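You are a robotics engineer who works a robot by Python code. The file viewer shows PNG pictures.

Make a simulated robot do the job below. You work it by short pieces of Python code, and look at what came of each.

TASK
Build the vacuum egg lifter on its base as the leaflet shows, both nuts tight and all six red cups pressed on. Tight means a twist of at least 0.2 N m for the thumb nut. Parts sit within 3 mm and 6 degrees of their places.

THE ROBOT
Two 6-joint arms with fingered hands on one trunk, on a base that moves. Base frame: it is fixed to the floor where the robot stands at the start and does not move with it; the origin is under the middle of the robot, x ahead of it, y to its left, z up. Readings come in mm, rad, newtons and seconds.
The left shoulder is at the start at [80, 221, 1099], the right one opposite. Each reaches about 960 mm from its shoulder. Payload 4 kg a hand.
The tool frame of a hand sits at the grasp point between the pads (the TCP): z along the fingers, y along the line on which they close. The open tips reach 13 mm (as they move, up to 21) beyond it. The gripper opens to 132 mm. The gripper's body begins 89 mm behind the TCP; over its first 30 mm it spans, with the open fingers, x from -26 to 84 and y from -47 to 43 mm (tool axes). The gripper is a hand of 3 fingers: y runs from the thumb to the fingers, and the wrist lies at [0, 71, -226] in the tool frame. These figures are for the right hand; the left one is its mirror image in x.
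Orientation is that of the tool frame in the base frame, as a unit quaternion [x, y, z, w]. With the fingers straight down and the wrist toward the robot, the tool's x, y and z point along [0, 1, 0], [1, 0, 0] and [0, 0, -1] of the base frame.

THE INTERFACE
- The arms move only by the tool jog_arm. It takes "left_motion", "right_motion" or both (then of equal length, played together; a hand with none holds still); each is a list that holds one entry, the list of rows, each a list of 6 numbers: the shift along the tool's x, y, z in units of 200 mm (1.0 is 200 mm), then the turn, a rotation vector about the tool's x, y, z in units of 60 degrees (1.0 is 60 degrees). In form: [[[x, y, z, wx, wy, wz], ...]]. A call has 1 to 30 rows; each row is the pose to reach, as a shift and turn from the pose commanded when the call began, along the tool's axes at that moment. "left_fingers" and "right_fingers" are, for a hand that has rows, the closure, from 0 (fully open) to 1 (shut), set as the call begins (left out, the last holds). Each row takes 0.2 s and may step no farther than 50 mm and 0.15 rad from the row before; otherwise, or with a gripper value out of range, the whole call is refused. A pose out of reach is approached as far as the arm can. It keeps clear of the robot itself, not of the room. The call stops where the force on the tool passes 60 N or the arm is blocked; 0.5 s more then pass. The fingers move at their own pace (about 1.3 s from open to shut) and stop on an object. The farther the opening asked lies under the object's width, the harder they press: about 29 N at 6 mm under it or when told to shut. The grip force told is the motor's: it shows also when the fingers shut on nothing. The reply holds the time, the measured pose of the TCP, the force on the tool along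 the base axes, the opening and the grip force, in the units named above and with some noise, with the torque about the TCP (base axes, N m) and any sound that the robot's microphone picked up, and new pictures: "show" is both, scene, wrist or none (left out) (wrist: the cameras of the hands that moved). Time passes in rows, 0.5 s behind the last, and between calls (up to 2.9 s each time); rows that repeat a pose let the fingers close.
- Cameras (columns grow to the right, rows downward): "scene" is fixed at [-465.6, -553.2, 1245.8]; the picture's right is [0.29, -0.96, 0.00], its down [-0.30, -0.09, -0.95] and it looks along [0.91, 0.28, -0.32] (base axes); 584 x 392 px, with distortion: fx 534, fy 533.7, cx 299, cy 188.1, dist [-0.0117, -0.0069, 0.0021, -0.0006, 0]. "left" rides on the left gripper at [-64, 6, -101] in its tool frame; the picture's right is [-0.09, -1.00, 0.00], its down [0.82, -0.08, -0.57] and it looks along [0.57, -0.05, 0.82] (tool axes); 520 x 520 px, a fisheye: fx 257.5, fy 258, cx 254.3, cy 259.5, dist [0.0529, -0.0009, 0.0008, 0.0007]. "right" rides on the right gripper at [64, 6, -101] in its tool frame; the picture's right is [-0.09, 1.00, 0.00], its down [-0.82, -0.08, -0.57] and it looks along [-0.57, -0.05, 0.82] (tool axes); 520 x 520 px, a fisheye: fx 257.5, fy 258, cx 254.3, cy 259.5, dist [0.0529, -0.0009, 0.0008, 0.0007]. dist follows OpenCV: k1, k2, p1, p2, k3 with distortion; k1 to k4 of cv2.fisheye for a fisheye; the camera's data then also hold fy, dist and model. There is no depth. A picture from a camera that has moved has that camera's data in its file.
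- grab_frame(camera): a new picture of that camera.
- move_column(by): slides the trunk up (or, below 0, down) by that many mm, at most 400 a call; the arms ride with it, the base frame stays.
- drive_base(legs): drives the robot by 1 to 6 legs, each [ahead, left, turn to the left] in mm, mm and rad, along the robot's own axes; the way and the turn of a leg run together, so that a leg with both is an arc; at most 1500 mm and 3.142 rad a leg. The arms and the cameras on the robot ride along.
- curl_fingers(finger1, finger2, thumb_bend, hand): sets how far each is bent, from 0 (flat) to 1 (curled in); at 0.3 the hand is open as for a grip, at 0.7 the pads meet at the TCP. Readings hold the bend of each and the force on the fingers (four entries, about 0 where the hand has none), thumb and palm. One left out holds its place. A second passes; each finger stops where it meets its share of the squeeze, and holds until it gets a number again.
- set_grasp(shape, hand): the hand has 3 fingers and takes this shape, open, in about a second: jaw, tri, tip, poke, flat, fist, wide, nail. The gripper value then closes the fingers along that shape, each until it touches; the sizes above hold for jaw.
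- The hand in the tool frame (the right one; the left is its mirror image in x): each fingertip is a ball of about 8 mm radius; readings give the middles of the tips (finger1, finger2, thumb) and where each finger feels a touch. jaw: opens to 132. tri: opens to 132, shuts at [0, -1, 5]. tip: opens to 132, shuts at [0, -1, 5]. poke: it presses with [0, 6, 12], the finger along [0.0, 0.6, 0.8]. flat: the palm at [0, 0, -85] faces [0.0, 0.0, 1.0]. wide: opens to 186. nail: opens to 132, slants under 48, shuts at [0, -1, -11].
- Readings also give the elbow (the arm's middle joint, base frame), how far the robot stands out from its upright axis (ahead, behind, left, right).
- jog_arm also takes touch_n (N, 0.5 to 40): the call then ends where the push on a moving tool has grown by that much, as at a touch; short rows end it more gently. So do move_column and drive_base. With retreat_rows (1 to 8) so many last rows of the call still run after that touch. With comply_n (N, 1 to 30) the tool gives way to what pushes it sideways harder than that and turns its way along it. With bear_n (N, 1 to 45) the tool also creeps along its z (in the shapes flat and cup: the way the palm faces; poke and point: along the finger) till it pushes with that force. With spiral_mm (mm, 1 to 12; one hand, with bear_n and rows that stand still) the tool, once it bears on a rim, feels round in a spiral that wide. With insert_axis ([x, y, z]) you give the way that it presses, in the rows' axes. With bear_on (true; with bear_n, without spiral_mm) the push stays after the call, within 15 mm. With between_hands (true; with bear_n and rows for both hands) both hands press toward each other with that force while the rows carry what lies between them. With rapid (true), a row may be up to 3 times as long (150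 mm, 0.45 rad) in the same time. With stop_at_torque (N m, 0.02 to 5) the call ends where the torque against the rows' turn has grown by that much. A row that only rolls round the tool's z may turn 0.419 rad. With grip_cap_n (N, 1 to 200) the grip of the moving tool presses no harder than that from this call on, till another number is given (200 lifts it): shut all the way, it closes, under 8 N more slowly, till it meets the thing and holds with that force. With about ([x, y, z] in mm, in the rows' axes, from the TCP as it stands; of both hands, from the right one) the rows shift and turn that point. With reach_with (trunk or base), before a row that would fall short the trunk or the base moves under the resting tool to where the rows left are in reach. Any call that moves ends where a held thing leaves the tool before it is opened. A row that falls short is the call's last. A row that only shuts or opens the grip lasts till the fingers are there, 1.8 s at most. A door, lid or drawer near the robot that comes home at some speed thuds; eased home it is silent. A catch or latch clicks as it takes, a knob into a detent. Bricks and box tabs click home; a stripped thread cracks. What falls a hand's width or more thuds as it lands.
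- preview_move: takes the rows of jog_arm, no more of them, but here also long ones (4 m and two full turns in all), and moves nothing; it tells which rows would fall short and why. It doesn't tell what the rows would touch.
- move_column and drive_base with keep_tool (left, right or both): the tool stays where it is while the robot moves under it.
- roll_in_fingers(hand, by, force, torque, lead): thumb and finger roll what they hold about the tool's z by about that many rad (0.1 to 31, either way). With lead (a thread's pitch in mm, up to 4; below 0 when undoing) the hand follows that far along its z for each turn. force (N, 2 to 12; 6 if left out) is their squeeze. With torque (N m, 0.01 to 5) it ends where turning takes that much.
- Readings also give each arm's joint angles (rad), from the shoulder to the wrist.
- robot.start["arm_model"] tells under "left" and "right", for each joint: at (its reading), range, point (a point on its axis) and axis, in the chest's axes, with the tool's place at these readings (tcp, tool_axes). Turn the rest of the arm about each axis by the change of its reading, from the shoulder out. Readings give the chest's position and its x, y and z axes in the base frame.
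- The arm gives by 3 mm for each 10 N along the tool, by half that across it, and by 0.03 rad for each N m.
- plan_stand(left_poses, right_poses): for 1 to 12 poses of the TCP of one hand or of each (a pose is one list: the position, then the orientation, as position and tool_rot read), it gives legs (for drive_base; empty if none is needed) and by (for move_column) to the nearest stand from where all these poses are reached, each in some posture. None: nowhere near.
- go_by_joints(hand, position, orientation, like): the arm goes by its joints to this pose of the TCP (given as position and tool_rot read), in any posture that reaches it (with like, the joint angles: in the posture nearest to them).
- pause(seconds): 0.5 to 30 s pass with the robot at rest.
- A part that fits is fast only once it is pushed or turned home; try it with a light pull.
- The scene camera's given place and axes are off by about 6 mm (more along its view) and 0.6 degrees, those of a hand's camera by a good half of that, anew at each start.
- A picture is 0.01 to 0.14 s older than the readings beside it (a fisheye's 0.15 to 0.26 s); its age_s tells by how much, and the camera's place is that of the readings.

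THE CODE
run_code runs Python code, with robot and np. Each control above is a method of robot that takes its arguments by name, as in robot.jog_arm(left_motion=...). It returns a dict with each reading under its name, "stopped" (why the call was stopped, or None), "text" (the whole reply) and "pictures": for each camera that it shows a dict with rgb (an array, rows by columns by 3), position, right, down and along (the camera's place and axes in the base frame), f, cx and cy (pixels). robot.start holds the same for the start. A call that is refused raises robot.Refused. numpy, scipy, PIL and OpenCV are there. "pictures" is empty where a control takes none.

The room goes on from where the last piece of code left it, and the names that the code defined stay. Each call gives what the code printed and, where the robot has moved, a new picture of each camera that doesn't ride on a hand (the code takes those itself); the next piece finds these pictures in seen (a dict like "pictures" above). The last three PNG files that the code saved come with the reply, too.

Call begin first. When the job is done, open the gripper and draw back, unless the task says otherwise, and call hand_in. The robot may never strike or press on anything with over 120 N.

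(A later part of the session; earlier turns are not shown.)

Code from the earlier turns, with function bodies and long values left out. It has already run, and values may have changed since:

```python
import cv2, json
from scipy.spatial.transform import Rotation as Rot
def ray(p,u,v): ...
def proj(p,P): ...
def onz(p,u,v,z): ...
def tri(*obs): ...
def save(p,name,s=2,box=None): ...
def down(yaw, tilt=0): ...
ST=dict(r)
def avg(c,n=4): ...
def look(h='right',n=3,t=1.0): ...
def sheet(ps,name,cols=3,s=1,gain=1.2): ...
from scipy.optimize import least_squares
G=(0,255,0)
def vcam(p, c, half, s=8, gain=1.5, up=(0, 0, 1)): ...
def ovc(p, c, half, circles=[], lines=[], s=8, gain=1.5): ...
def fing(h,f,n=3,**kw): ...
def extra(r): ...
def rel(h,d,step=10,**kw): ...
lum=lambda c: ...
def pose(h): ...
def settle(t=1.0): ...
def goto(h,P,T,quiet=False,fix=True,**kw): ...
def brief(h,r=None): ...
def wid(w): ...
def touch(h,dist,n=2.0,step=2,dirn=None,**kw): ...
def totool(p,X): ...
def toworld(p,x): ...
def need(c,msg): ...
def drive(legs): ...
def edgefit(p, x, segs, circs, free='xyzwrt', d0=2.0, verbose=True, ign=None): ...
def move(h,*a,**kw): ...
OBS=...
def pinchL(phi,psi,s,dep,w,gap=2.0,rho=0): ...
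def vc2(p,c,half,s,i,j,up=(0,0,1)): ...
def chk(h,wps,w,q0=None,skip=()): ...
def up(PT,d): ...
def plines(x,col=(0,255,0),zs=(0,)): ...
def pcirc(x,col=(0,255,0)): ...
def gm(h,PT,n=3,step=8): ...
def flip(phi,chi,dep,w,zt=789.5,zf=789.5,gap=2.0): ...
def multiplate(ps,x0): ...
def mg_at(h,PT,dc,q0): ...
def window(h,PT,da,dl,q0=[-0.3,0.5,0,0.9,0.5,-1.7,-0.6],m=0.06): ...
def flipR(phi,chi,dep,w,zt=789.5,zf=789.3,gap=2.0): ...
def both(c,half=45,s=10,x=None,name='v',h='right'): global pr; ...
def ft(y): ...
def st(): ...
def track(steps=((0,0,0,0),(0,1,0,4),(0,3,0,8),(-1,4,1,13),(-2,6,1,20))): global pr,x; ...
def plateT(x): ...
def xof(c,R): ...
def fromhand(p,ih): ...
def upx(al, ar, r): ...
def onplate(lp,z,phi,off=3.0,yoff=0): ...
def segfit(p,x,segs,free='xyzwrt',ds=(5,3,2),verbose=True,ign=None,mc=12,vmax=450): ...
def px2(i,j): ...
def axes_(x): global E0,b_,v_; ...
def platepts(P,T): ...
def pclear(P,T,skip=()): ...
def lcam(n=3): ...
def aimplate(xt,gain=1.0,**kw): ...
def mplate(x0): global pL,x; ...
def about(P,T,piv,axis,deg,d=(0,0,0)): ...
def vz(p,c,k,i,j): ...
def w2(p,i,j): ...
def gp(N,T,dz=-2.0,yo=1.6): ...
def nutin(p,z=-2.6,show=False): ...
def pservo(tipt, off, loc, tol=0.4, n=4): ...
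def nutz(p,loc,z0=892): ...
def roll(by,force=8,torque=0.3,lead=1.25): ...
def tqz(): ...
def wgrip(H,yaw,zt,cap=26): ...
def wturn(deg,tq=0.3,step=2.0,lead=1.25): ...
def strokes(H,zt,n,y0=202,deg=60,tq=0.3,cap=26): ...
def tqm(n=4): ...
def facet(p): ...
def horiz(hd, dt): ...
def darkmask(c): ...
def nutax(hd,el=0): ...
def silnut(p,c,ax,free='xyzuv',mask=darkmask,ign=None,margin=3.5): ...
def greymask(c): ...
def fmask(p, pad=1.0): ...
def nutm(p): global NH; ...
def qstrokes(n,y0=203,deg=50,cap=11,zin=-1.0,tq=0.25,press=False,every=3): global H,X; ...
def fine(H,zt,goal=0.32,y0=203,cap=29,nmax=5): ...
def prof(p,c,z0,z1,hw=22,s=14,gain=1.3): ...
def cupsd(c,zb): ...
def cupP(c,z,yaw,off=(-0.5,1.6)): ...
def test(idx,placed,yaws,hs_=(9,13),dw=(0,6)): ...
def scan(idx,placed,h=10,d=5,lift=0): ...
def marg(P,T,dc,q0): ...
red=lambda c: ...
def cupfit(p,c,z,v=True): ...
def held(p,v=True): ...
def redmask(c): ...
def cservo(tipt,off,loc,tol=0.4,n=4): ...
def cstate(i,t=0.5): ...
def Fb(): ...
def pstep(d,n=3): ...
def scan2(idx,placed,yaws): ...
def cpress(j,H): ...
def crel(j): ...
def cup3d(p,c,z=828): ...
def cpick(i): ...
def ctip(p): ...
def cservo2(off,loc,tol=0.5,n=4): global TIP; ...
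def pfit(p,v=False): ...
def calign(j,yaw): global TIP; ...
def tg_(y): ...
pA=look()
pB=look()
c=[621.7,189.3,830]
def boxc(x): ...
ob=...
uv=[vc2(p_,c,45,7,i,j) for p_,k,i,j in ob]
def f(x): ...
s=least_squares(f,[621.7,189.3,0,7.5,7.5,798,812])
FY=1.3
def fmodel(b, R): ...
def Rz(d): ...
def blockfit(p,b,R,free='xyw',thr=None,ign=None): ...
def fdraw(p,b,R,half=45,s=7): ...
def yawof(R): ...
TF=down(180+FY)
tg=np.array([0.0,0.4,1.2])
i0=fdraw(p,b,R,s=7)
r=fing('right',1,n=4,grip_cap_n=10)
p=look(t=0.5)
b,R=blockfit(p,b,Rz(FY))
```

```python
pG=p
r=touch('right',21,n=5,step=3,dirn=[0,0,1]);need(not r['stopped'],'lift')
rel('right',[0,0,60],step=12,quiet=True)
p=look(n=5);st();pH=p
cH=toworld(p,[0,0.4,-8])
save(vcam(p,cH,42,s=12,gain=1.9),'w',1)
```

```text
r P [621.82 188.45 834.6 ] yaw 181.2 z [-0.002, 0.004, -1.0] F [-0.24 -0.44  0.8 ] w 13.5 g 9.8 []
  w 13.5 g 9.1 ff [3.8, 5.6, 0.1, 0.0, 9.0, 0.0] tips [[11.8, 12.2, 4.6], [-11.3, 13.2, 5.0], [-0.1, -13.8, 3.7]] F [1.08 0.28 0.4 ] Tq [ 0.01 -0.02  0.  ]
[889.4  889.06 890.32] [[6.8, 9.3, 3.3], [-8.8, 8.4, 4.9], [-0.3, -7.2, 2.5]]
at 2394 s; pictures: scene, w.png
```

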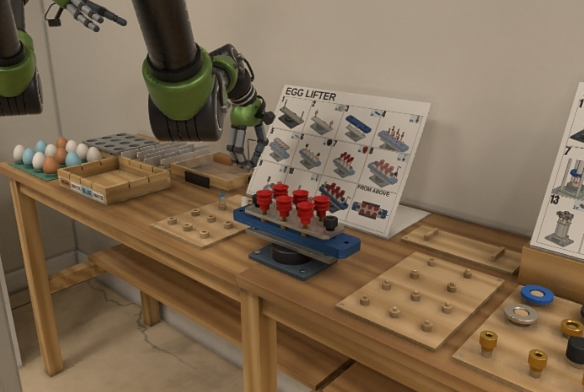

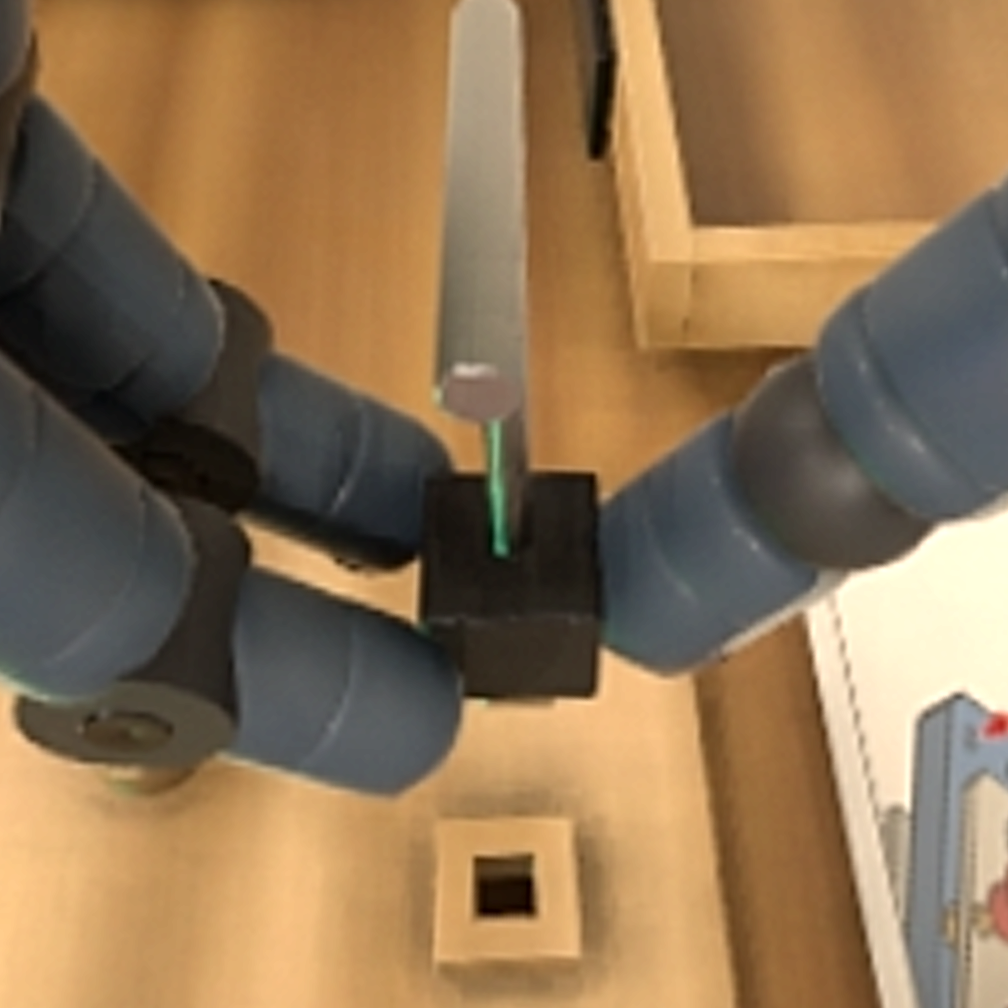

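```python
def pnp(p,c,half,s,pts,b0,R0,extra_=None):
    uv=np.array([vc2(p,c,half,s,i,j)[1:] for _,i,j in pts],float);M=np.array([m for m,_,_ in pts],float)
    def par(x): return b0+x[:3],Rot.from_rotvec(np.radians(x[3:6])).as_matrix()@R0
    def f(x):
        b,R=par(x);return (proj(p,M@R.T+b)-uv).ravel()
    s_=least_squares(f,np.zeros(6));print('res',np.round(s_.fun,1));return par(s_.x)
P,T=pH['pose']
for hw,hh in ((7.5,15),(7.5,14),(7,14),(8,14)):
    pts=[((-hw,hw,0),424,474),((hw,hw,0),597,474),((-hw,-hw,0),420,617),((hw,-hw,0),601,617),((hw,-hw,-hh),596,696),((0,-27,54),478,393),((0,0,54),486,22),((0,0,0),502,541)]
    b,R=pnp(pH,cH,42,12,pts,toworld(pH,[0,0.4,1]),Rz(FY));print(hw,hh,totool(pH,b),np.degrees(Rot.from_matrix(R).as_rotvec()))
```

```text
res [-1.3 -0.7  1.4 -0.4 -0.8 -0.   1.1  0.3  1.1  0.8  0.  -0.4  0.1  1.  -1.6 -0.5]
7.5 15 [-2.11 -0.21  1.59] [-0.28 -1.63 -0.95]
res [-1.3 -0.8  1.4 -0.6 -0.7 -0.2  1.1  0.   1.1  1.5  0.1 -0.4 -0.   1.1 -1.6 -0.7]
7.5 14 [-1.96 -0.19  1.49] [-0.33 -1.59 -1.03]
res [-2.4 -1.8  2.1 -1.6 -1.9  0.5  2.   0.6  1.8  1.9  0.  -0.7  0.1  2.  -1.8 -0.9]
7 14 [-1.31 -0.24  0.67] [-0.25 -1.68 -0.95]
res [-0.3  0.1  0.7  0.4  0.5 -0.8  0.2 -0.5  0.3  1.   0.1  0.1 -0.1  0.1 -1.4 -0.4]
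8 14 [-2.7  -0.16  2.43] [-0.45 -1.5  -1.12]
at 2394 s; pictures: none, as the robot has not moved
```

```python
OBS.pop('feel',None)
Rf_t=pH['pose'][1].T@R      # feeler axes in tool frame
TS=Rz(1.2)@Rf_t.T
P,T=pose('right')
move('right',[P[0],P[1],975],T,step=15,quiet=True)
wps=[pose('right'),(np.array([560,40,985.]),TS)];chk('right',wps,14)
move('right',*wps[1],step=18,quiet=True)
drive([[0,-215,0]]);brief('right');st()
wps=[pose('right'),(np.array([490.6,-196.5,975.]),TS),(np.array([490.6,-196.5,869.]),TS)];chk('right',wps,14)
```

```text
to [560.  40. 985.] margin 0.25 [('on0', (73.6, 'f1')), ('nutL', (92.2, 'f1')), ('plate', (111.9, 'f1')), ('leaf', (119.4, 't'))]
[] [-32.8, -180.7, -0.441] [  49.82 -177.36 1401.7 ]
r P [ 558.71 -172.88  986.6 ] yaw 183.7 z [-0.029, 0.01, -1.0] F [ 0.5   0.34 -1.  ] w 12.1 g 7.4 
  w 12.1 g 7.4 ff [2.7, 4.5, 0.0, 0.0, 6.5, 0.0] tips [[12.2, 12.8, 4.3], [-11.5, 13.3, 5.1], [-0.2, -14.0, 3.5]] F [ 0.5   0.34 -1.  ] Tq [-0.01  0.    0.  ]
[982.52 982.01 982.71] [[7.0, 8.6, 3.7], [-9.4, 8.2, 4.5], [0.1, -8.3, 4.6]]
to [ 490.6 -196.5  975. ] margin 0.25 [('on2', (63.5, 'f2')), ('on5', (65.8, 'f2')), ('nutR', (66.4, 'f2'))]
to [ 490.6 -196.5  869. ] margin 0.28 [('bar', (-0.9, 't')), ('plate', (-0.2, 'f2')), ('nutR', (6.9, 'f2')), ('stud1', (15.9, 'f2'))]
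at 2401 s; pictures: scene
```

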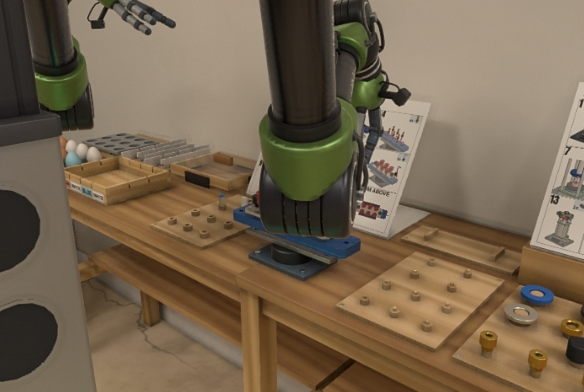

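```python
move('right',[490.6,-197.5,960],TS,step=15,quiet=True)
goto('right',[490.6,-197.5,903],TS,step=10)
p=look(n=4);xp=pfit(p,True);H=xp[:3]+plateT(xp)@[0,-123,-14]
def sqfit(p,H,h=4.2,v=True):
    seg=[(h,-h+1,h,h-1),(-h,-h+1,-h,h-1),(-h+1,-h,h-1,-h)]
    # far edge is blue top against blue wall: weak, so use the near and side edges
    return edgefit(p,np.r_[H,1.2,0,0],seg,[],free='xy',d0=2.0,verbose=v)
xs=sqfit(p,H);print(H,xs[:3])
cH=toworld(p,[0,0.4,-8]);pH2=p
sq=lambda H,h:[(np.array([[h,h,0],[h,-h,0],[-h,-h,0],[-h,h,0],[h,h,0]])@Rz(1.2).T+H,G)]
save(vcam(p,cH,42,s=12,gain=1.9),'w',1)
sheet([ovc(p,H,14,[],sq(H,4.2),s=20,gain=2),ovc(p,H,14,[],sq(xs[:3],4.2),s=20,gain=2)],'c',2,gain=1)
```

```text
r P [ 489.55 -197.29  901.7 ] yaw 183.8 z [-0.027, 0.009, -1.0] F [ 0.07  0.8  -1.6 ] w 11.8 g 7.2 
edge [486.35 -70.73 864.56   1.12   0.     0.  ] 55 med 0.36
edge [ 489.71 -195.42  850.56    1.2     0.      0.  ] 9 med 0.11
[ 488.75 -193.7   850.56] [ 489.71 -195.42  850.56]
at 2408 s; pictures: scene, w.png, c.png
```

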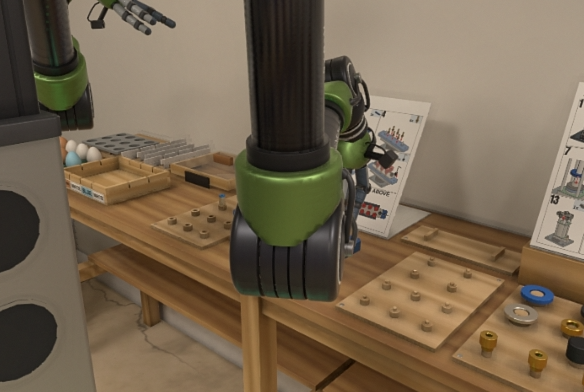

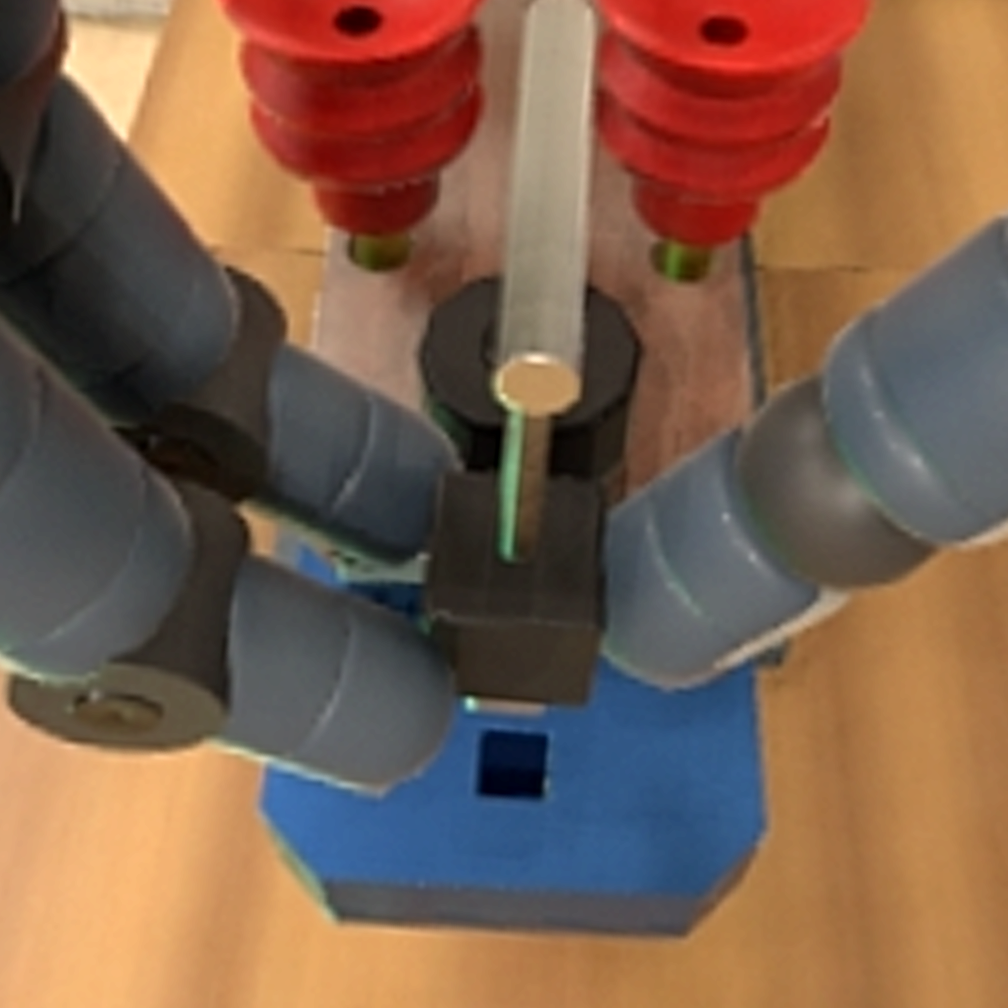

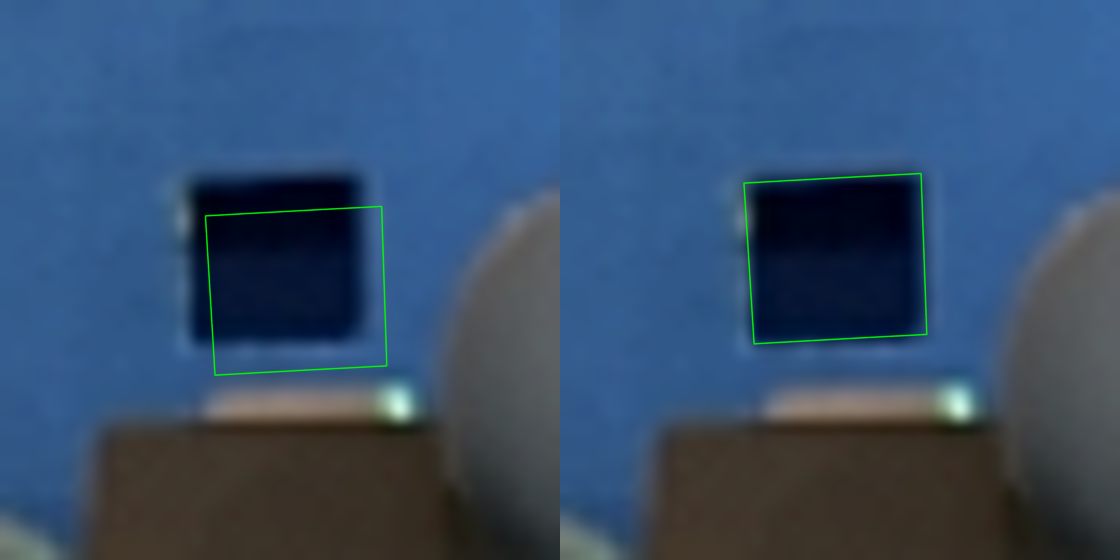

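```python
r=fing('right',1,n=4,grip_cap_n=16);st()
p=look(n=4);pH2=p;cH=toworld(p,[0,0.4,-10])
save(vcam(p,cH,48,s=11,gain=1.9),'w',1)
```

```text
w 12.2 g 11.4 ff [4.3, 7.7, 0.1, 0.1, 11.0, 0.0] tips [[11.2, 13.0, 5.7], [-11.5, 13.3, 5.1], [0.7, -12.5, 3.5]] F [ 0.03 -0.54 -0.6 ] Tq [-0.   -0.02  0.01]
[897.09 897.95 898.73] [[6.9, 9.5, 4.9], [-9.5, 8.1, 4.6], [0.0, -7.6, 3.9]]
at 2410 s; pictures: scene, w.png
```

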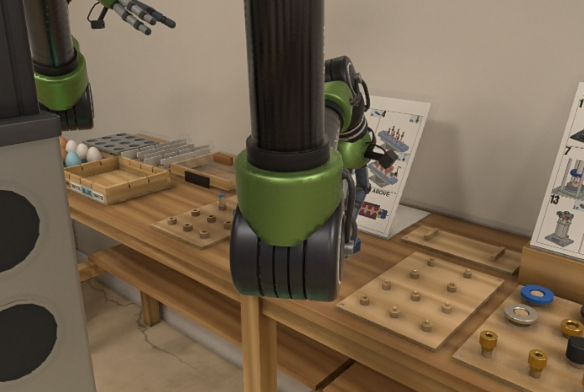

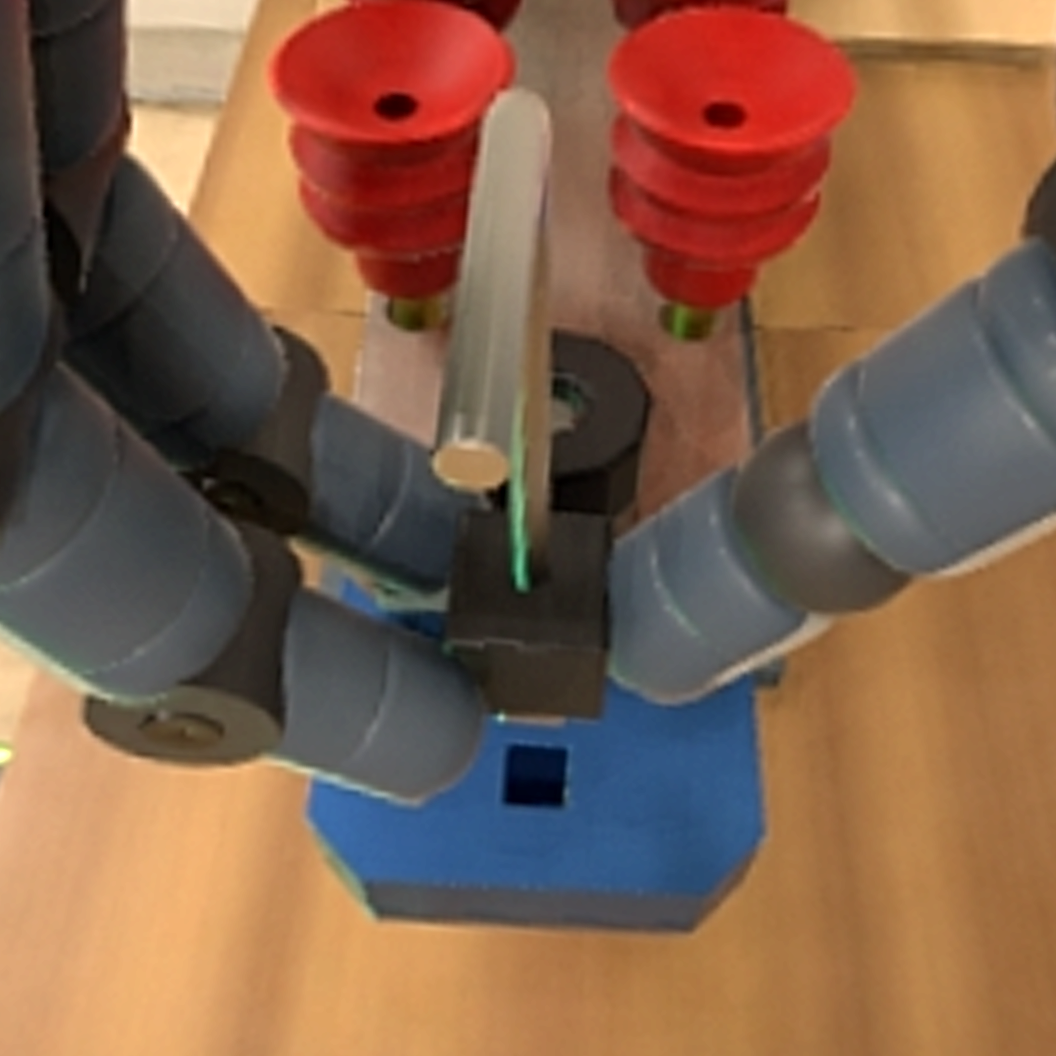

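```python
def fpts(q,hw=7.8,hh=14.5):
    M=[(-hw,hw,0),(hw,hw,0),(-hw,-hw,0),(hw,-hw,0),(hw,-hw,-hh),(0,-27,54),(0,0,54),(0,0,0)]
    return [(m,*u) for m,u in zip(M,q) if u is not None]
b,R=pnp(p,cH,48,11,fpts([(457,509),(613,516),(446,640),(608,648),(601,718),(472,464),(517,116),(529,577)]),toworld(p,[0,0.4,1]),Rz(FY))
print(totool(p,b),np.degrees(Rot.from_matrix(R).as_rotvec()))
# peg's near lower edge
o,d=ray(*vc2(p,cH,48,11,531,725));k=((b-o)@R[:,1]-3.9)/(d@R[:,1]);E=o+k*d;print('peg edge in block frame',R.T@(E-b))
H=onz(*vc2(p,cH,48,11,536,775),853.4);print('hole',H,'peg centre',b+R@[0,0,-24])
for ij in ((506,745),(568,747),(565,806),(503,803)): print(onz(*vc2(p,cH,48,11,*ij),853.4))
```

```text
res [-1.1 -0.1  0.5 -0.3  0.2 -0.3  0.5 -0.5  0.2  0.8 -0.1 -0.1  0.2  0.3 -0.4  0. ]
[-2.2  -0.18  1.82] [ 1.27 -0.97 -0.34]
peg edge in block frame [ -0.13  -3.9  -27.01]
hole [ 489.95 -196.5   853.4 ] peg centre [ 489.49 -194.93  876.42]
[ 485.62 -192.45  853.4 ]
[ 494.04 -192.19  853.4 ]
[ 494.03 -200.57  853.4 ]
[ 485.86 -200.7   853.4 ]
at 2410 s; pictures: none, as the robot has not moved
```

```python
H=np.array([489.89,-196.48,853.4])
for ij in ((365,882),(708,893),(306,815),(765,835),(757,690)): print(Rz(-1.2)@(onz(*vc2(p,cH,48,11,*ij),853.4)-H))
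P,T=p['pose'];Rf_t=T.T@R;bt=np.array([-1.5,-0.18,0.75]);PEG=bt+Rf_t@[0,0,-27]
TS=Rz(1.2)@Rf_t.T;print(PEG)
goto('right',H+[0,0,10]-TS@PEG,TS,step=5,fix=False)
goto('right',H+[0,0,3.5]-TS@PEG,TS,step=3)
p=look(n=4);cH=toworld(p,[0,0.4,-10]);save(vcam(p,cH,48,s=11,gain=1.9),'w',1);st()
```

```text
[-20.94 -15.35   0.  ]
[ 22.3  -14.79   0.  ]
[-29.77  -6.94   0.  ]
[30.02 -6.94  0.  ]
[30.47 14.01  0.  ]
[-1.77 -1.4  27.72]
r P [ 490.46 -198.3   891.3 ] yaw 185.2 z [-0.037, -0.016, -0.999] F [ 0.3  -0.41 -0.6 ] w 12.2 g 11.5 
r P [ 489.78 -197.08  885.3 ] yaw 185.2 z [-0.044, -0.009, -0.999] F [ 0.29  0.8  -0.9 ] w 11.0 g 11.5 
  w 12.1 g 11.7 ff [5.2, 7.2, 0.0, 0.1, 11.4, 0.0] tips [[11.2, 13.0, 5.7], [-11.5, 13.3, 5.1], [-0.4, -14.2, 4.1]] F [-0.5  -0.34  0.  ] Tq [-0.02 -0.02  0.02]
[879.81 880.25 880.09] [[7.7, 9.2, 3.3], [-9.2, 8.7, 5.0], [-0.5, -6.7, 3.7]]
at 2415 s; pictures: scene, w.png
```

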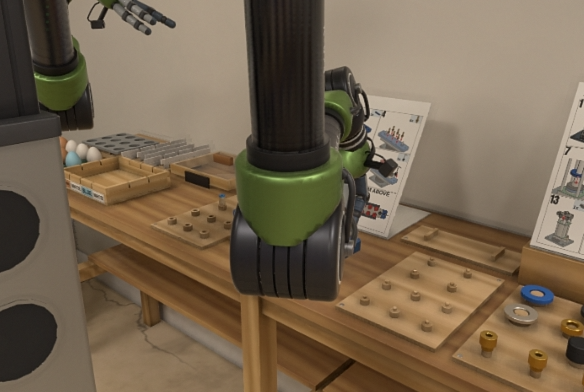

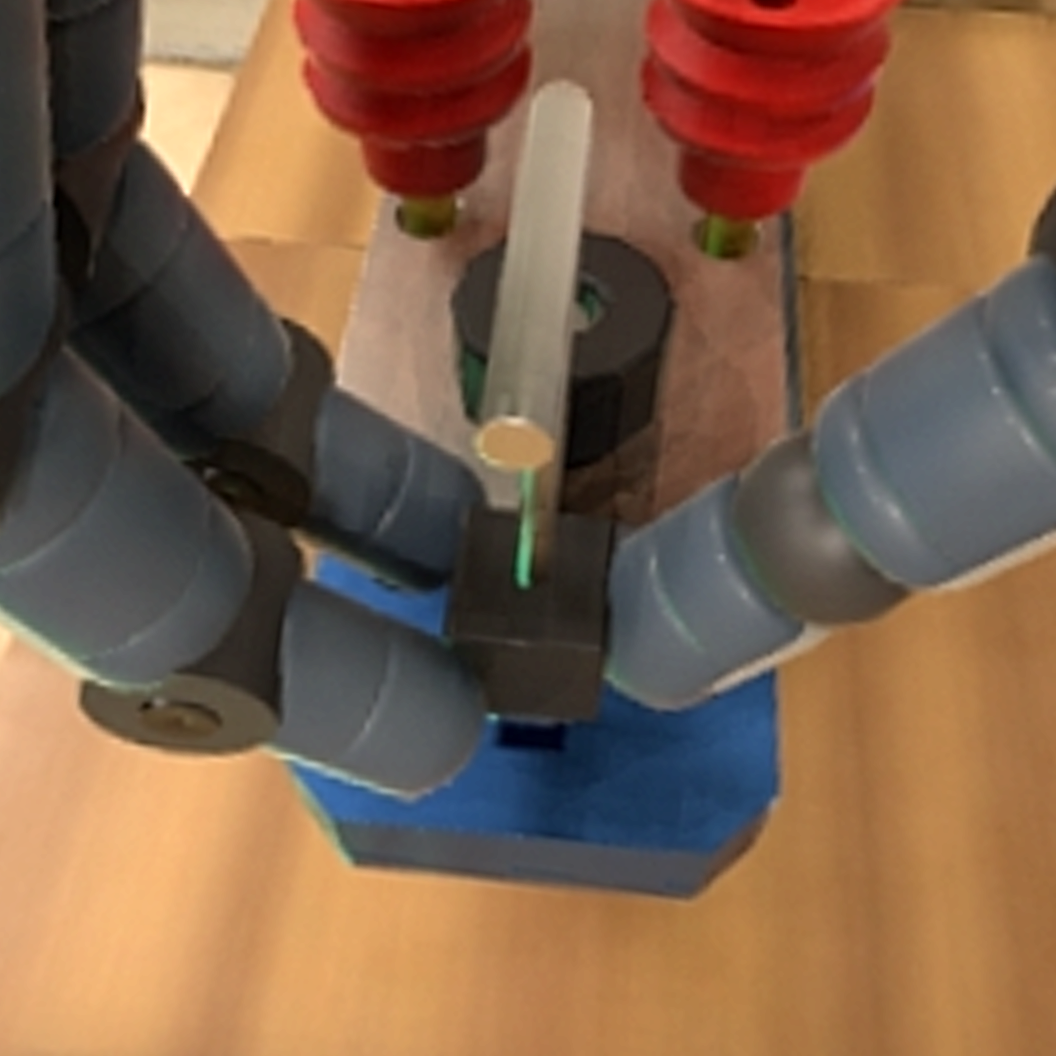

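```python
rel('right',[0.8,-0.8,0],quiet=True);settle(0.5)
r=touch('right',9,n=2,step=0.7)
p=look(n=3,t=0.5);cH=toworld(p,[0,0.4,-10]);save(vcam(p,cH,48,s=11,gain=1.9),'w',1);st();print(toworld(p,PEG)-H)
```

```text
r P [ 489.73 -198.64  876.7 ] yaw 185.2 z [-0.044, -0.009, -0.999] F [ 0.08 -0.4   1.8 ] w 9.1 g 11.0 ["stopped in row 13 (right hand): the force on the tool changed by as much as was asked; the commanded pose now lies on the row's line, as far along as the tool got"]
  w 9.0 g 11.2 ff [1.4, 6.0, 0.0, 0.1, 7.1, 0.1] tips [[12.4, 5.9, 1.3], [-11.6, 10.7, 3.4], [0.3, -8.1, 2.0]] F [ 0.31 -0.19  1.3 ] Tq [0.   0.02 0.02]
[875.73 873.73 874.34] [[7.0, 3.1, 10.3], [-10.7, 8.1, 3.7], [-1.2, -4.5, 2.2]]
[-0.52 -0.75 -4.48]
at 2420 s; pictures: scene, w.png
```

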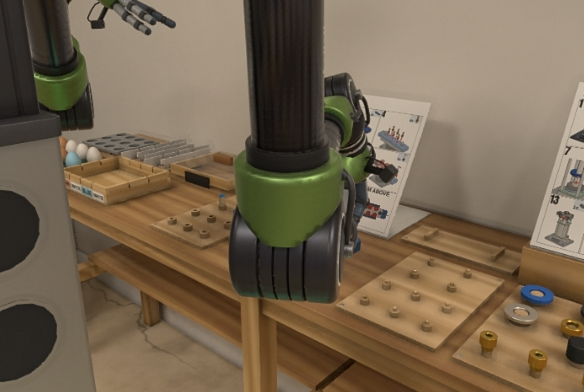

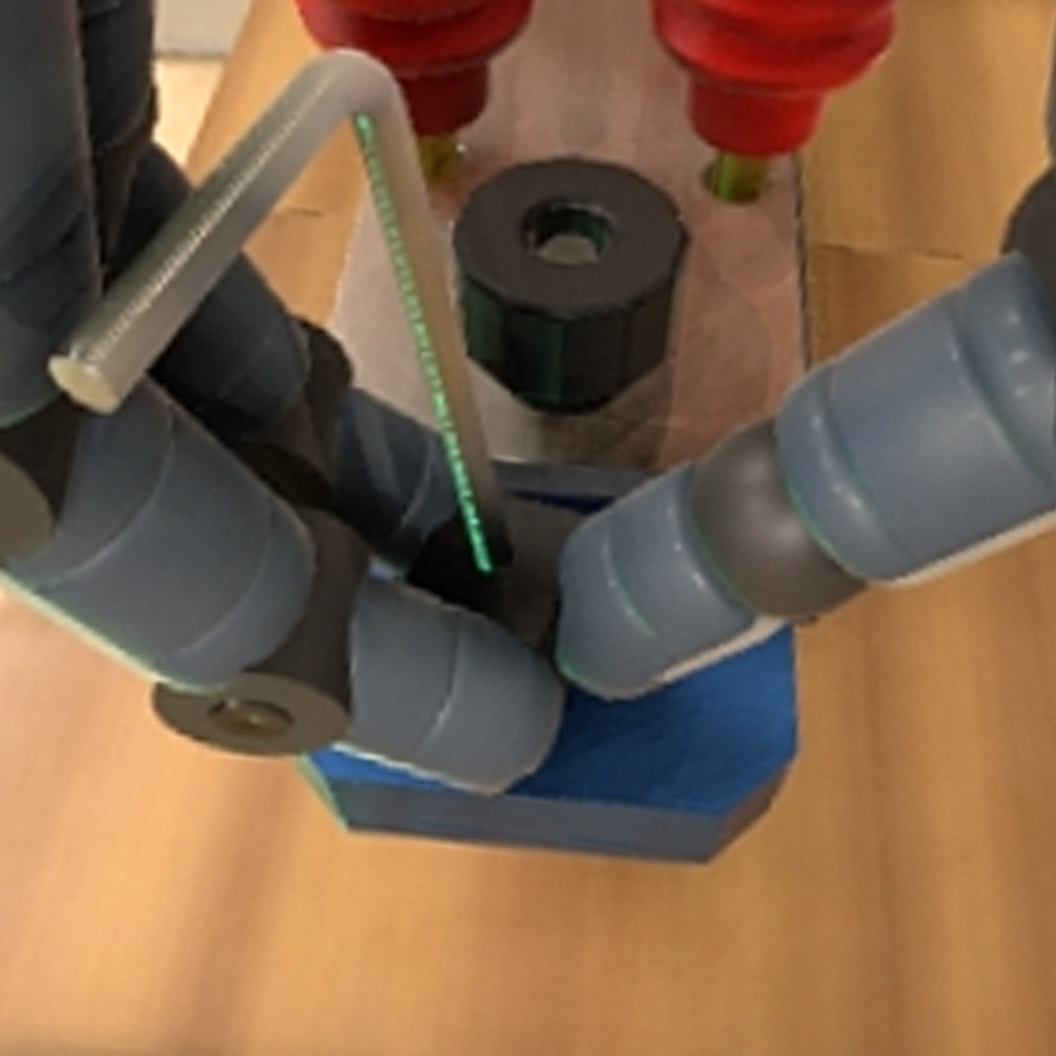

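```python
p=look(n=5,t=0.5);st();cH=toworld(p,[0,0.4,-10]);pT=p
im=vcam(p,toworld(p,[-3,2,5]),24,s=20,gain=1.0).astype(float)
save(np.clip(255*(im/255)**0.5*1.15,0,255).astype(np.uint8),'c',1)
save(vcam(p,cH,48,s=11,gain=1.9),'w',1)
ps=avg('scene',3);u,v=proj(ps,H)[0];save(ps,'s',6,(int(u)-50,int(v)-70,int(u)+50,int(v)+30))
```

```text
w 9.0 g 11.4 ff [1.4, 6.0, 0.0, 0.0, 7.1, 0.1] tips [[12.4, 5.9, 1.3], [-11.6, 10.7, 3.4], [0.3, -8.1, 2.0]] F [0.82 0.38 1.  ] Tq [-0.   -0.01  0.  ]
[875.73 873.73 874.34] [[7.6, 3.2, 10.4], [-10.3, 8.3, 3.8], [-1.2, -5.4, 1.8]]
at 2420 s; pictures: scene, c.png, w.png, s.png
```

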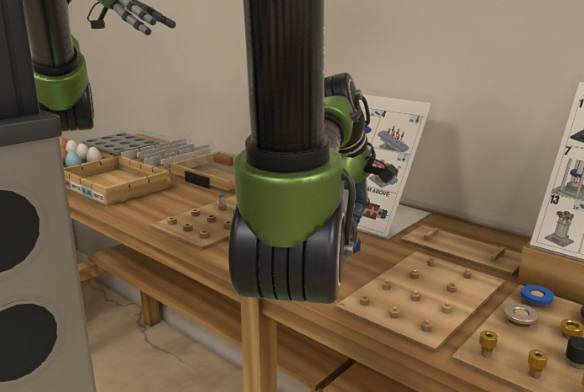

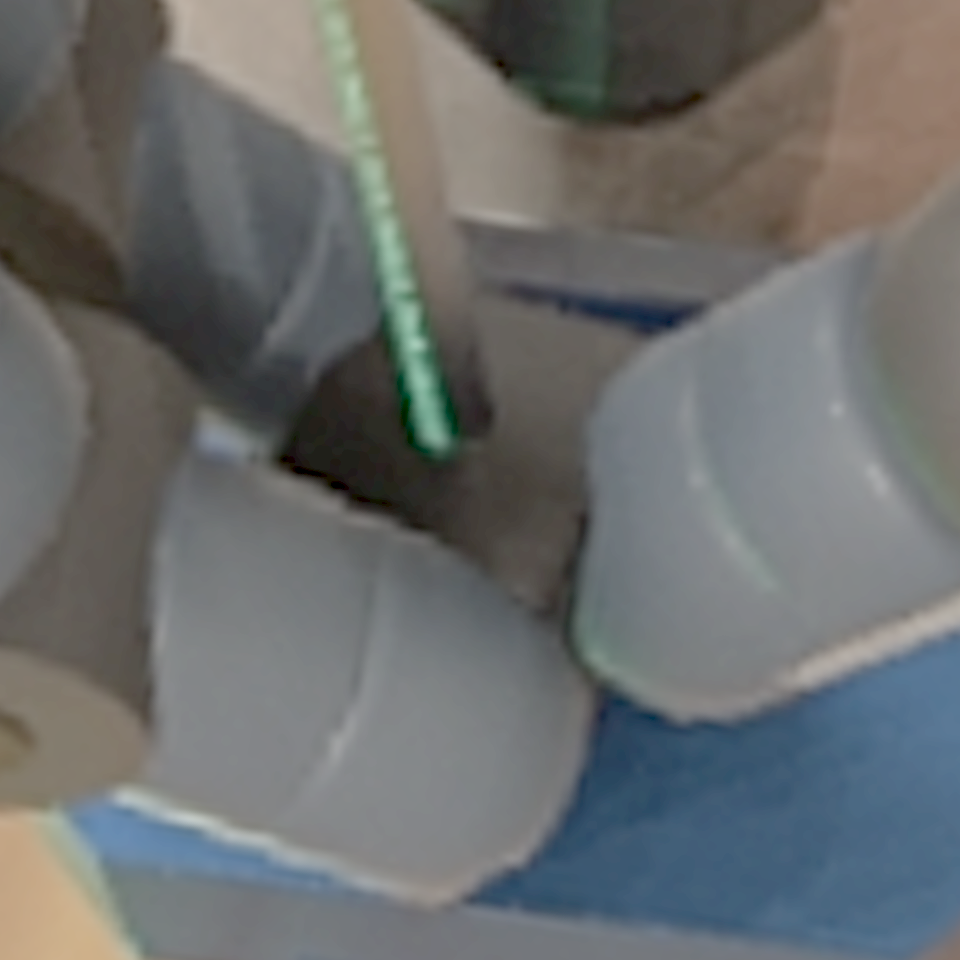

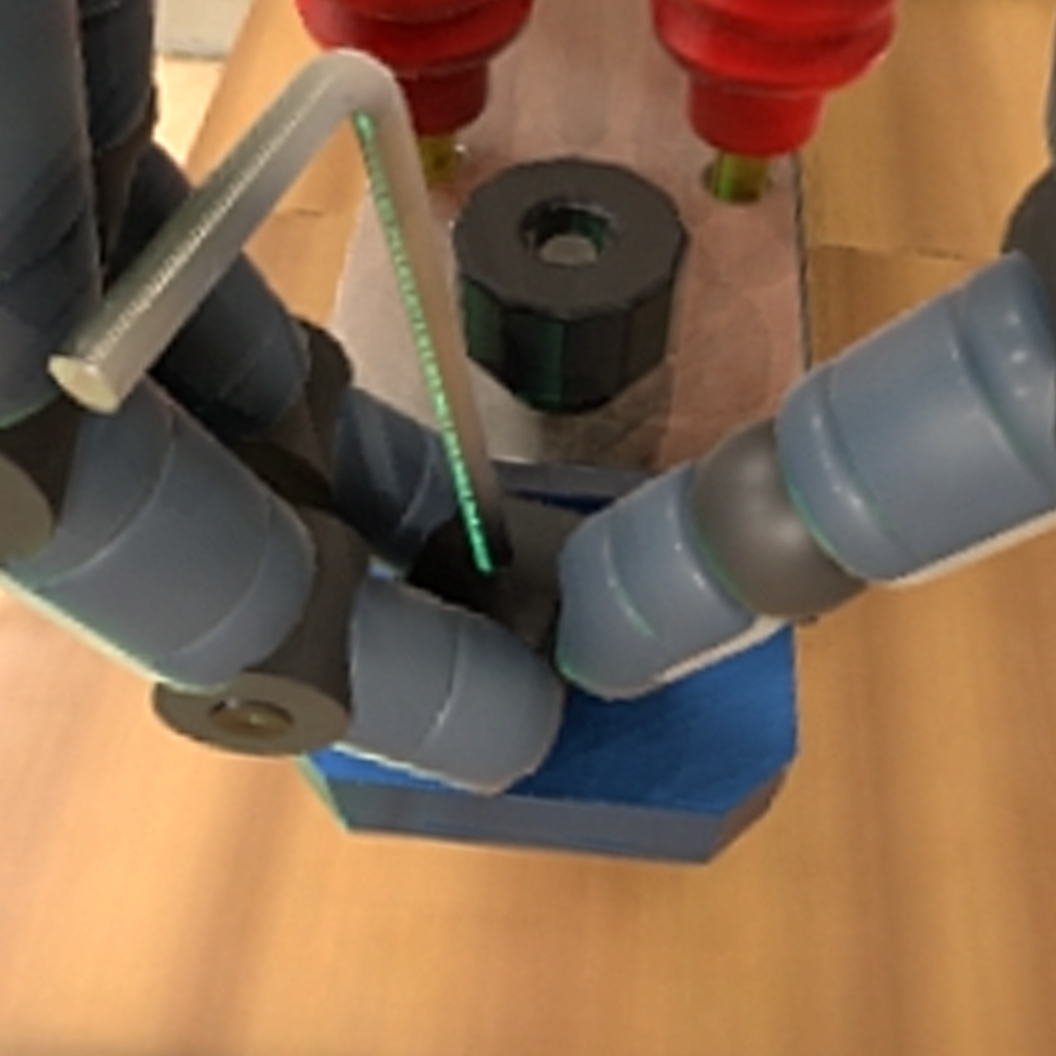

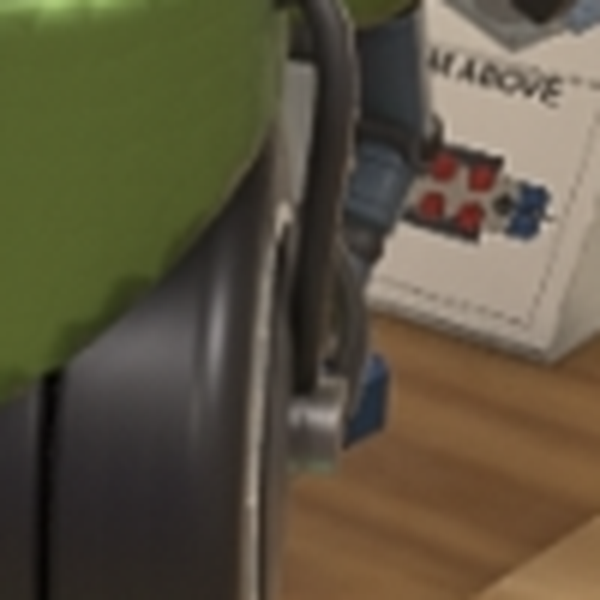

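```python
pts=[((-7.8,-7.8,0),406,577),((0,-27,54),85,382),((0,0,54),358,82),((0,0,0),494,556)]
for R0 in (Rz(-25),Rot.from_euler('xyz',[10,-8,-25],degrees=True).as_matrix(),Rot.from_euler('xyz',[-15,-8,-25],degrees=True).as_matrix()):
    b,R=pnp(pT,cH,48,11,pts,toworld(pT,[-2,2,4]),R0)
    print('tool',totool(pT,b),'world',b,'euler zyx',Rot.from_matrix(R).as_euler('zyx',degrees=True),'axis',R[:,2],'peg-H',b+R@[0,0,-27]-H)
def fl(b,R):
    C=np.array([[sa*7.8,sl*7.8,z] for sa in(-1,1) for sl in(-1,1) for z in (0,-14.5)])@R.T+b
    W=np.array([[0,0,-27],[0,0,54],[0,-27,54]])@R.T+b
    return [(W,(0,255,255))]+[(C[[k,2+k,6+k,4+k,k]],G) for k in (0,1)]
tp=[(toworld(pT,t),8.3,None,(255,0,0)) for t in ST['right_fingertips']]
save(ovc(pT,b+[0,0,12],42,tp,fl(b,R)+sq(H,4.15),s=12,gain=1.9),'w',1)
for ij in ((343,785),(718,810)): print(Rz(-1.2)@(onz(*vc2(pT,cH,48,11,*ij),853.4)-H))
```

```text
res [ 1.5 -1.5  0.2  0.2 -0.2 -0.5 -1.4  1.8]
tool [-5.63  2.75  2.15] world [ 486.04 -193.47  874.63] euler zyx [-22.11  -8.61   0.56] axis [-0.15 -0.01  0.99] peg-H [ 0.19  3.27 -5.47]
res [ 1.5 -1.5  0.2  0.2 -0.2 -0.5 -1.4  1.8]
tool [-5.63  2.75  2.15] world [ 486.04 -193.47  874.63] euler zyx [-22.11  -8.61   0.56] axis [-0.15 -0.01  0.99] peg-H [ 0.19  3.27 -5.47]
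res [ 1.5 -1.5  0.2  0.2 -0.2 -0.5 -1.4  1.8]
tool [-5.63  2.75  2.15] world [ 486.04 -193.47  874.63] euler zyx [-22.11  -8.61   0.56] axis [-0.15 -0.01  0.99] peg-H [ 0.19  3.27 -5.47]
[-19.57 -15.46   0.  ]
[ 21.28 -14.31   0.  ]
at 2420 s; pictures: w.png
```

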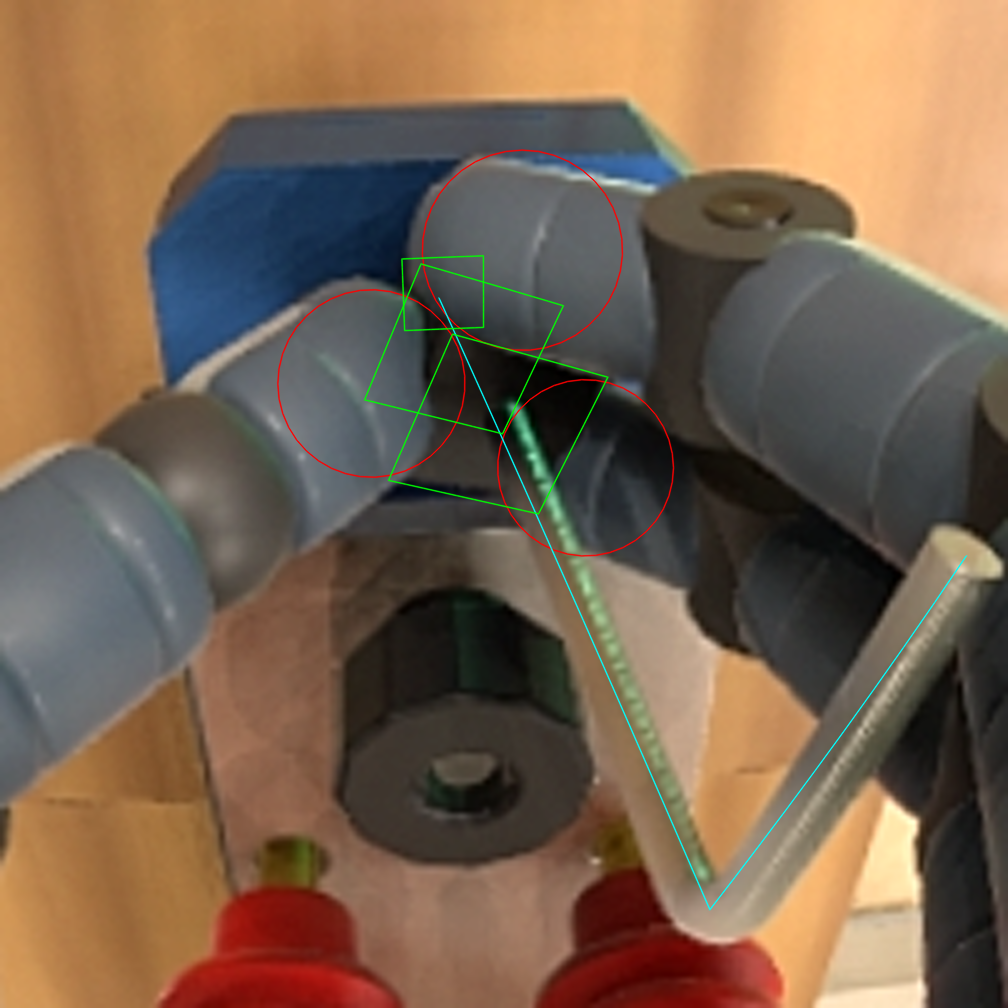

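```python
def wirefit(p,c,half,s,E,b0,R0,rw=2.0,fixz=None):
    # E: dict of clicked edge points; 'v' upright wire, 'h' bent arm; 'tip' its end's middle; 'base'
    rs={k:[ray(*vc2(p,c,half,s,i,j)) for i,j in v] for k,v in E.items()}
    def par(x): return b0+x[:3],Rot.from_rotvec(np.radians(x[3:6])).as_matrix()@R0
    def dl(o,d,a,u): n=np.cross(d,u);return abs((a-o)@n)/np.linalg.norm(n)
    def dp(o,d,X): v=X-o;w=v-d*(v@d);return w
    def f(x):
        b,R=par(x);o_=[]
        o_+=[dl(o,d,b,R[:,2])-rw for o,d in rs['v']]+[dl(o,d,b+54*R[:,2],R[:,1])-rw for o,d in rs['h']]
        o_+=list(dp(*rs['tip'][0],b+R@[0,-27,54]))+list(0.3*dp(*rs['base'][0],b))
        if fixz is not None: o_.append(5*(b[2]-fixz))
        return np.array(o_)
    s_=least_squares(f,np.zeros(6));return (*par(s_.x),np.sqrt(np.mean(s_.fun**2)))
im=vcam(pT,cH,48,s=11,gain=1.7);im2=cv2.resize(im[30:620,30:560],None,fx=2,fy=2,interpolation=cv2.INTER_CUBIC)
for g in range(0,600,50):
    im2[2*g:2*g+1,::4]=(255,255,0);im2[::4,2*g:2*g+1]=(255,255,0)
    cv2.putText(im2,str(g+30),(2,2*g+14),0,0.5,(255,255,0),1);cv2.putText(im2,str(g+30),(2*g+2,14),0,0.5,(255,255,0),1)
save(im2,'w',1)
for z0 in (-4,2,10,16):
  for tx in (-15,0,15):
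    b,R=pnp(pT,cH,48,11,pts[1:],toworld(pT,[-5-0.6*z0,2,z0]),Rot.from_euler('xyz',[tx,-8,-25],degrees=True).as_matrix())
    print(z0,tx,'tool',totool(pT,b),'zyx',Rot.from_matrix(R).as_euler('zyx',degrees=True),'peg-H',b+R@[0,0,-27]-H)
```

```text
res [-0.  0. -0. -0. -0. -0.]
-4 -15 tool [-4.35  3.45  1.54] zyx [-20.64  -7.79   0.01] peg-H [-0.75  1.67 -4.88]
res [0. 0. 0. 0. 0. 0.]
-4 0 tool [-4.35  3.45  1.54] zyx [-20.64  -7.79   0.01] peg-H [-0.75  1.67 -4.88]
res [ 0.  0.  0. -0.  0.  0.]
-4 15 tool [-4.35  3.45  1.54] zyx [-20.64  -7.79   0.01] peg-H [-0.75  1.67 -4.88]
res [-0. -0. -0. -0.  0. -0.]
2 -15 tool [-4.35  3.45  1.54] zyx [-20.64  -7.79   0.01] peg-H [-0.75  1.67 -4.88]
res [ 0.  0.  0.  0.  0. -0.]
2 0 tool [-4.35  3.45  1.54] zyx [-20.64  -7.79   0.01] peg-H [-0.75  1.67 -4.88]
res [-0.  0.  0.  0.  0.  0.]
2 15 tool [-4.35  3.45  1.54] zyx [-20.64  -7.79   0.01] peg-H [-0.75  1.67 -4.88]
res [-0. -0. -0. -0.  0.  0.]
10 -15 tool [-4.35  3.45  1.54] zyx [-20.64  -7.79   0.01] peg-H [-0.75  1.67 -4.88]
res [-0. -0.  0. -0.  0. -0.]
10 0 tool [-4.35  3.45  1.54] zyx [-20.64  -7.79   0.01] peg-H [-0.75  1.67 -4.88]
res [ 0.  0. -0. -0. -0.  0.]
10 15 tool [-4.35  3.45  1.54] zyx [-20.64  -7.79   0.01] peg-H [-0.75  1.67 -4.88]
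res [-0. -0. -0. -0. -0.  0.]
16 -15 tool [-4.35  3.45  1.54] zyx [-20.64  -7.79   0.01] peg-H [-0.75  1.67 -4.88]
res [-0. -0.  0.  0.  0. -0.]
16 0 tool [-4.35  3.45  1.54] zyx [-20.64  -7.79   0.01] peg-H [-0.75  1.67 -4.88]
res [ 0.  0.  0. -0. -0.  0.]
16 15 tool [-4.35  3.45  1.54] zyx [-20.64  -7.79   0.01] peg-H [-0.75  1.67 -4.88]
at 2420 s; pictures: w.png
```

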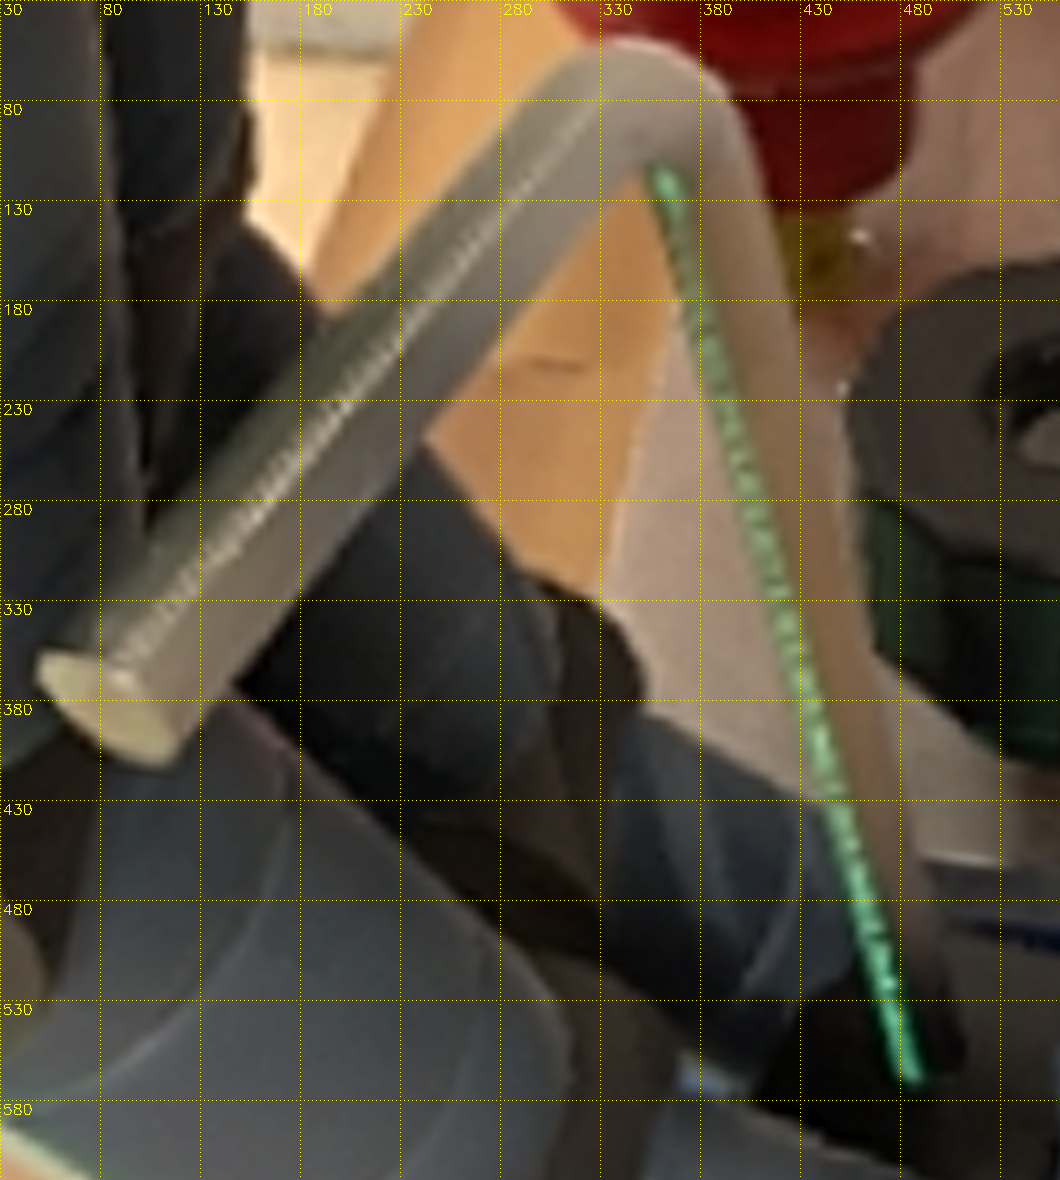

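```python
r=fing('right',1,n=4,grip_cap_n=5);st();print(extra(r))
p=look(n=4,t=0.5);cH=toworld(p,[0,0.4,-10]);save(vcam(p,cH,48,s=11,gain=1.9),'w',1);st()
```

```text
w 7.1 g 5.8 ff [0.1, 2.9, 0.0, 0.2, 3.4, 0.1] tips [[11.5, 8.5, 3.2], [-12.0, 10.0, 5.7], [0.1, -9.7, 2.9]] F [0.92 0.87 2.6 ] Tq [-0.01 -0.   -0.03]
[873.94 871.4  873.37] [None, [-10.1, 7.2, 4.1], [-0.7, -7.2, 2.5]]
[]
  w 6.9 g 5.4 ff [0.0, 3.1, 0.0, 0.0, 3.7, 0.0] tips [[12.1, 8.3, 4.4], [-11.9, 10.0, 3.8], [0.1, -10.7, 2.2]] F [0.42 0.75 1.9 ] Tq [ 0.04 -0.05  0.  ]
[872.74 873.3  874.02] [None, [-10.0, 6.6, 4.2], [-1.3, -6.4, 4.0]]
at 2422 s; pictures: scene, w.png
```

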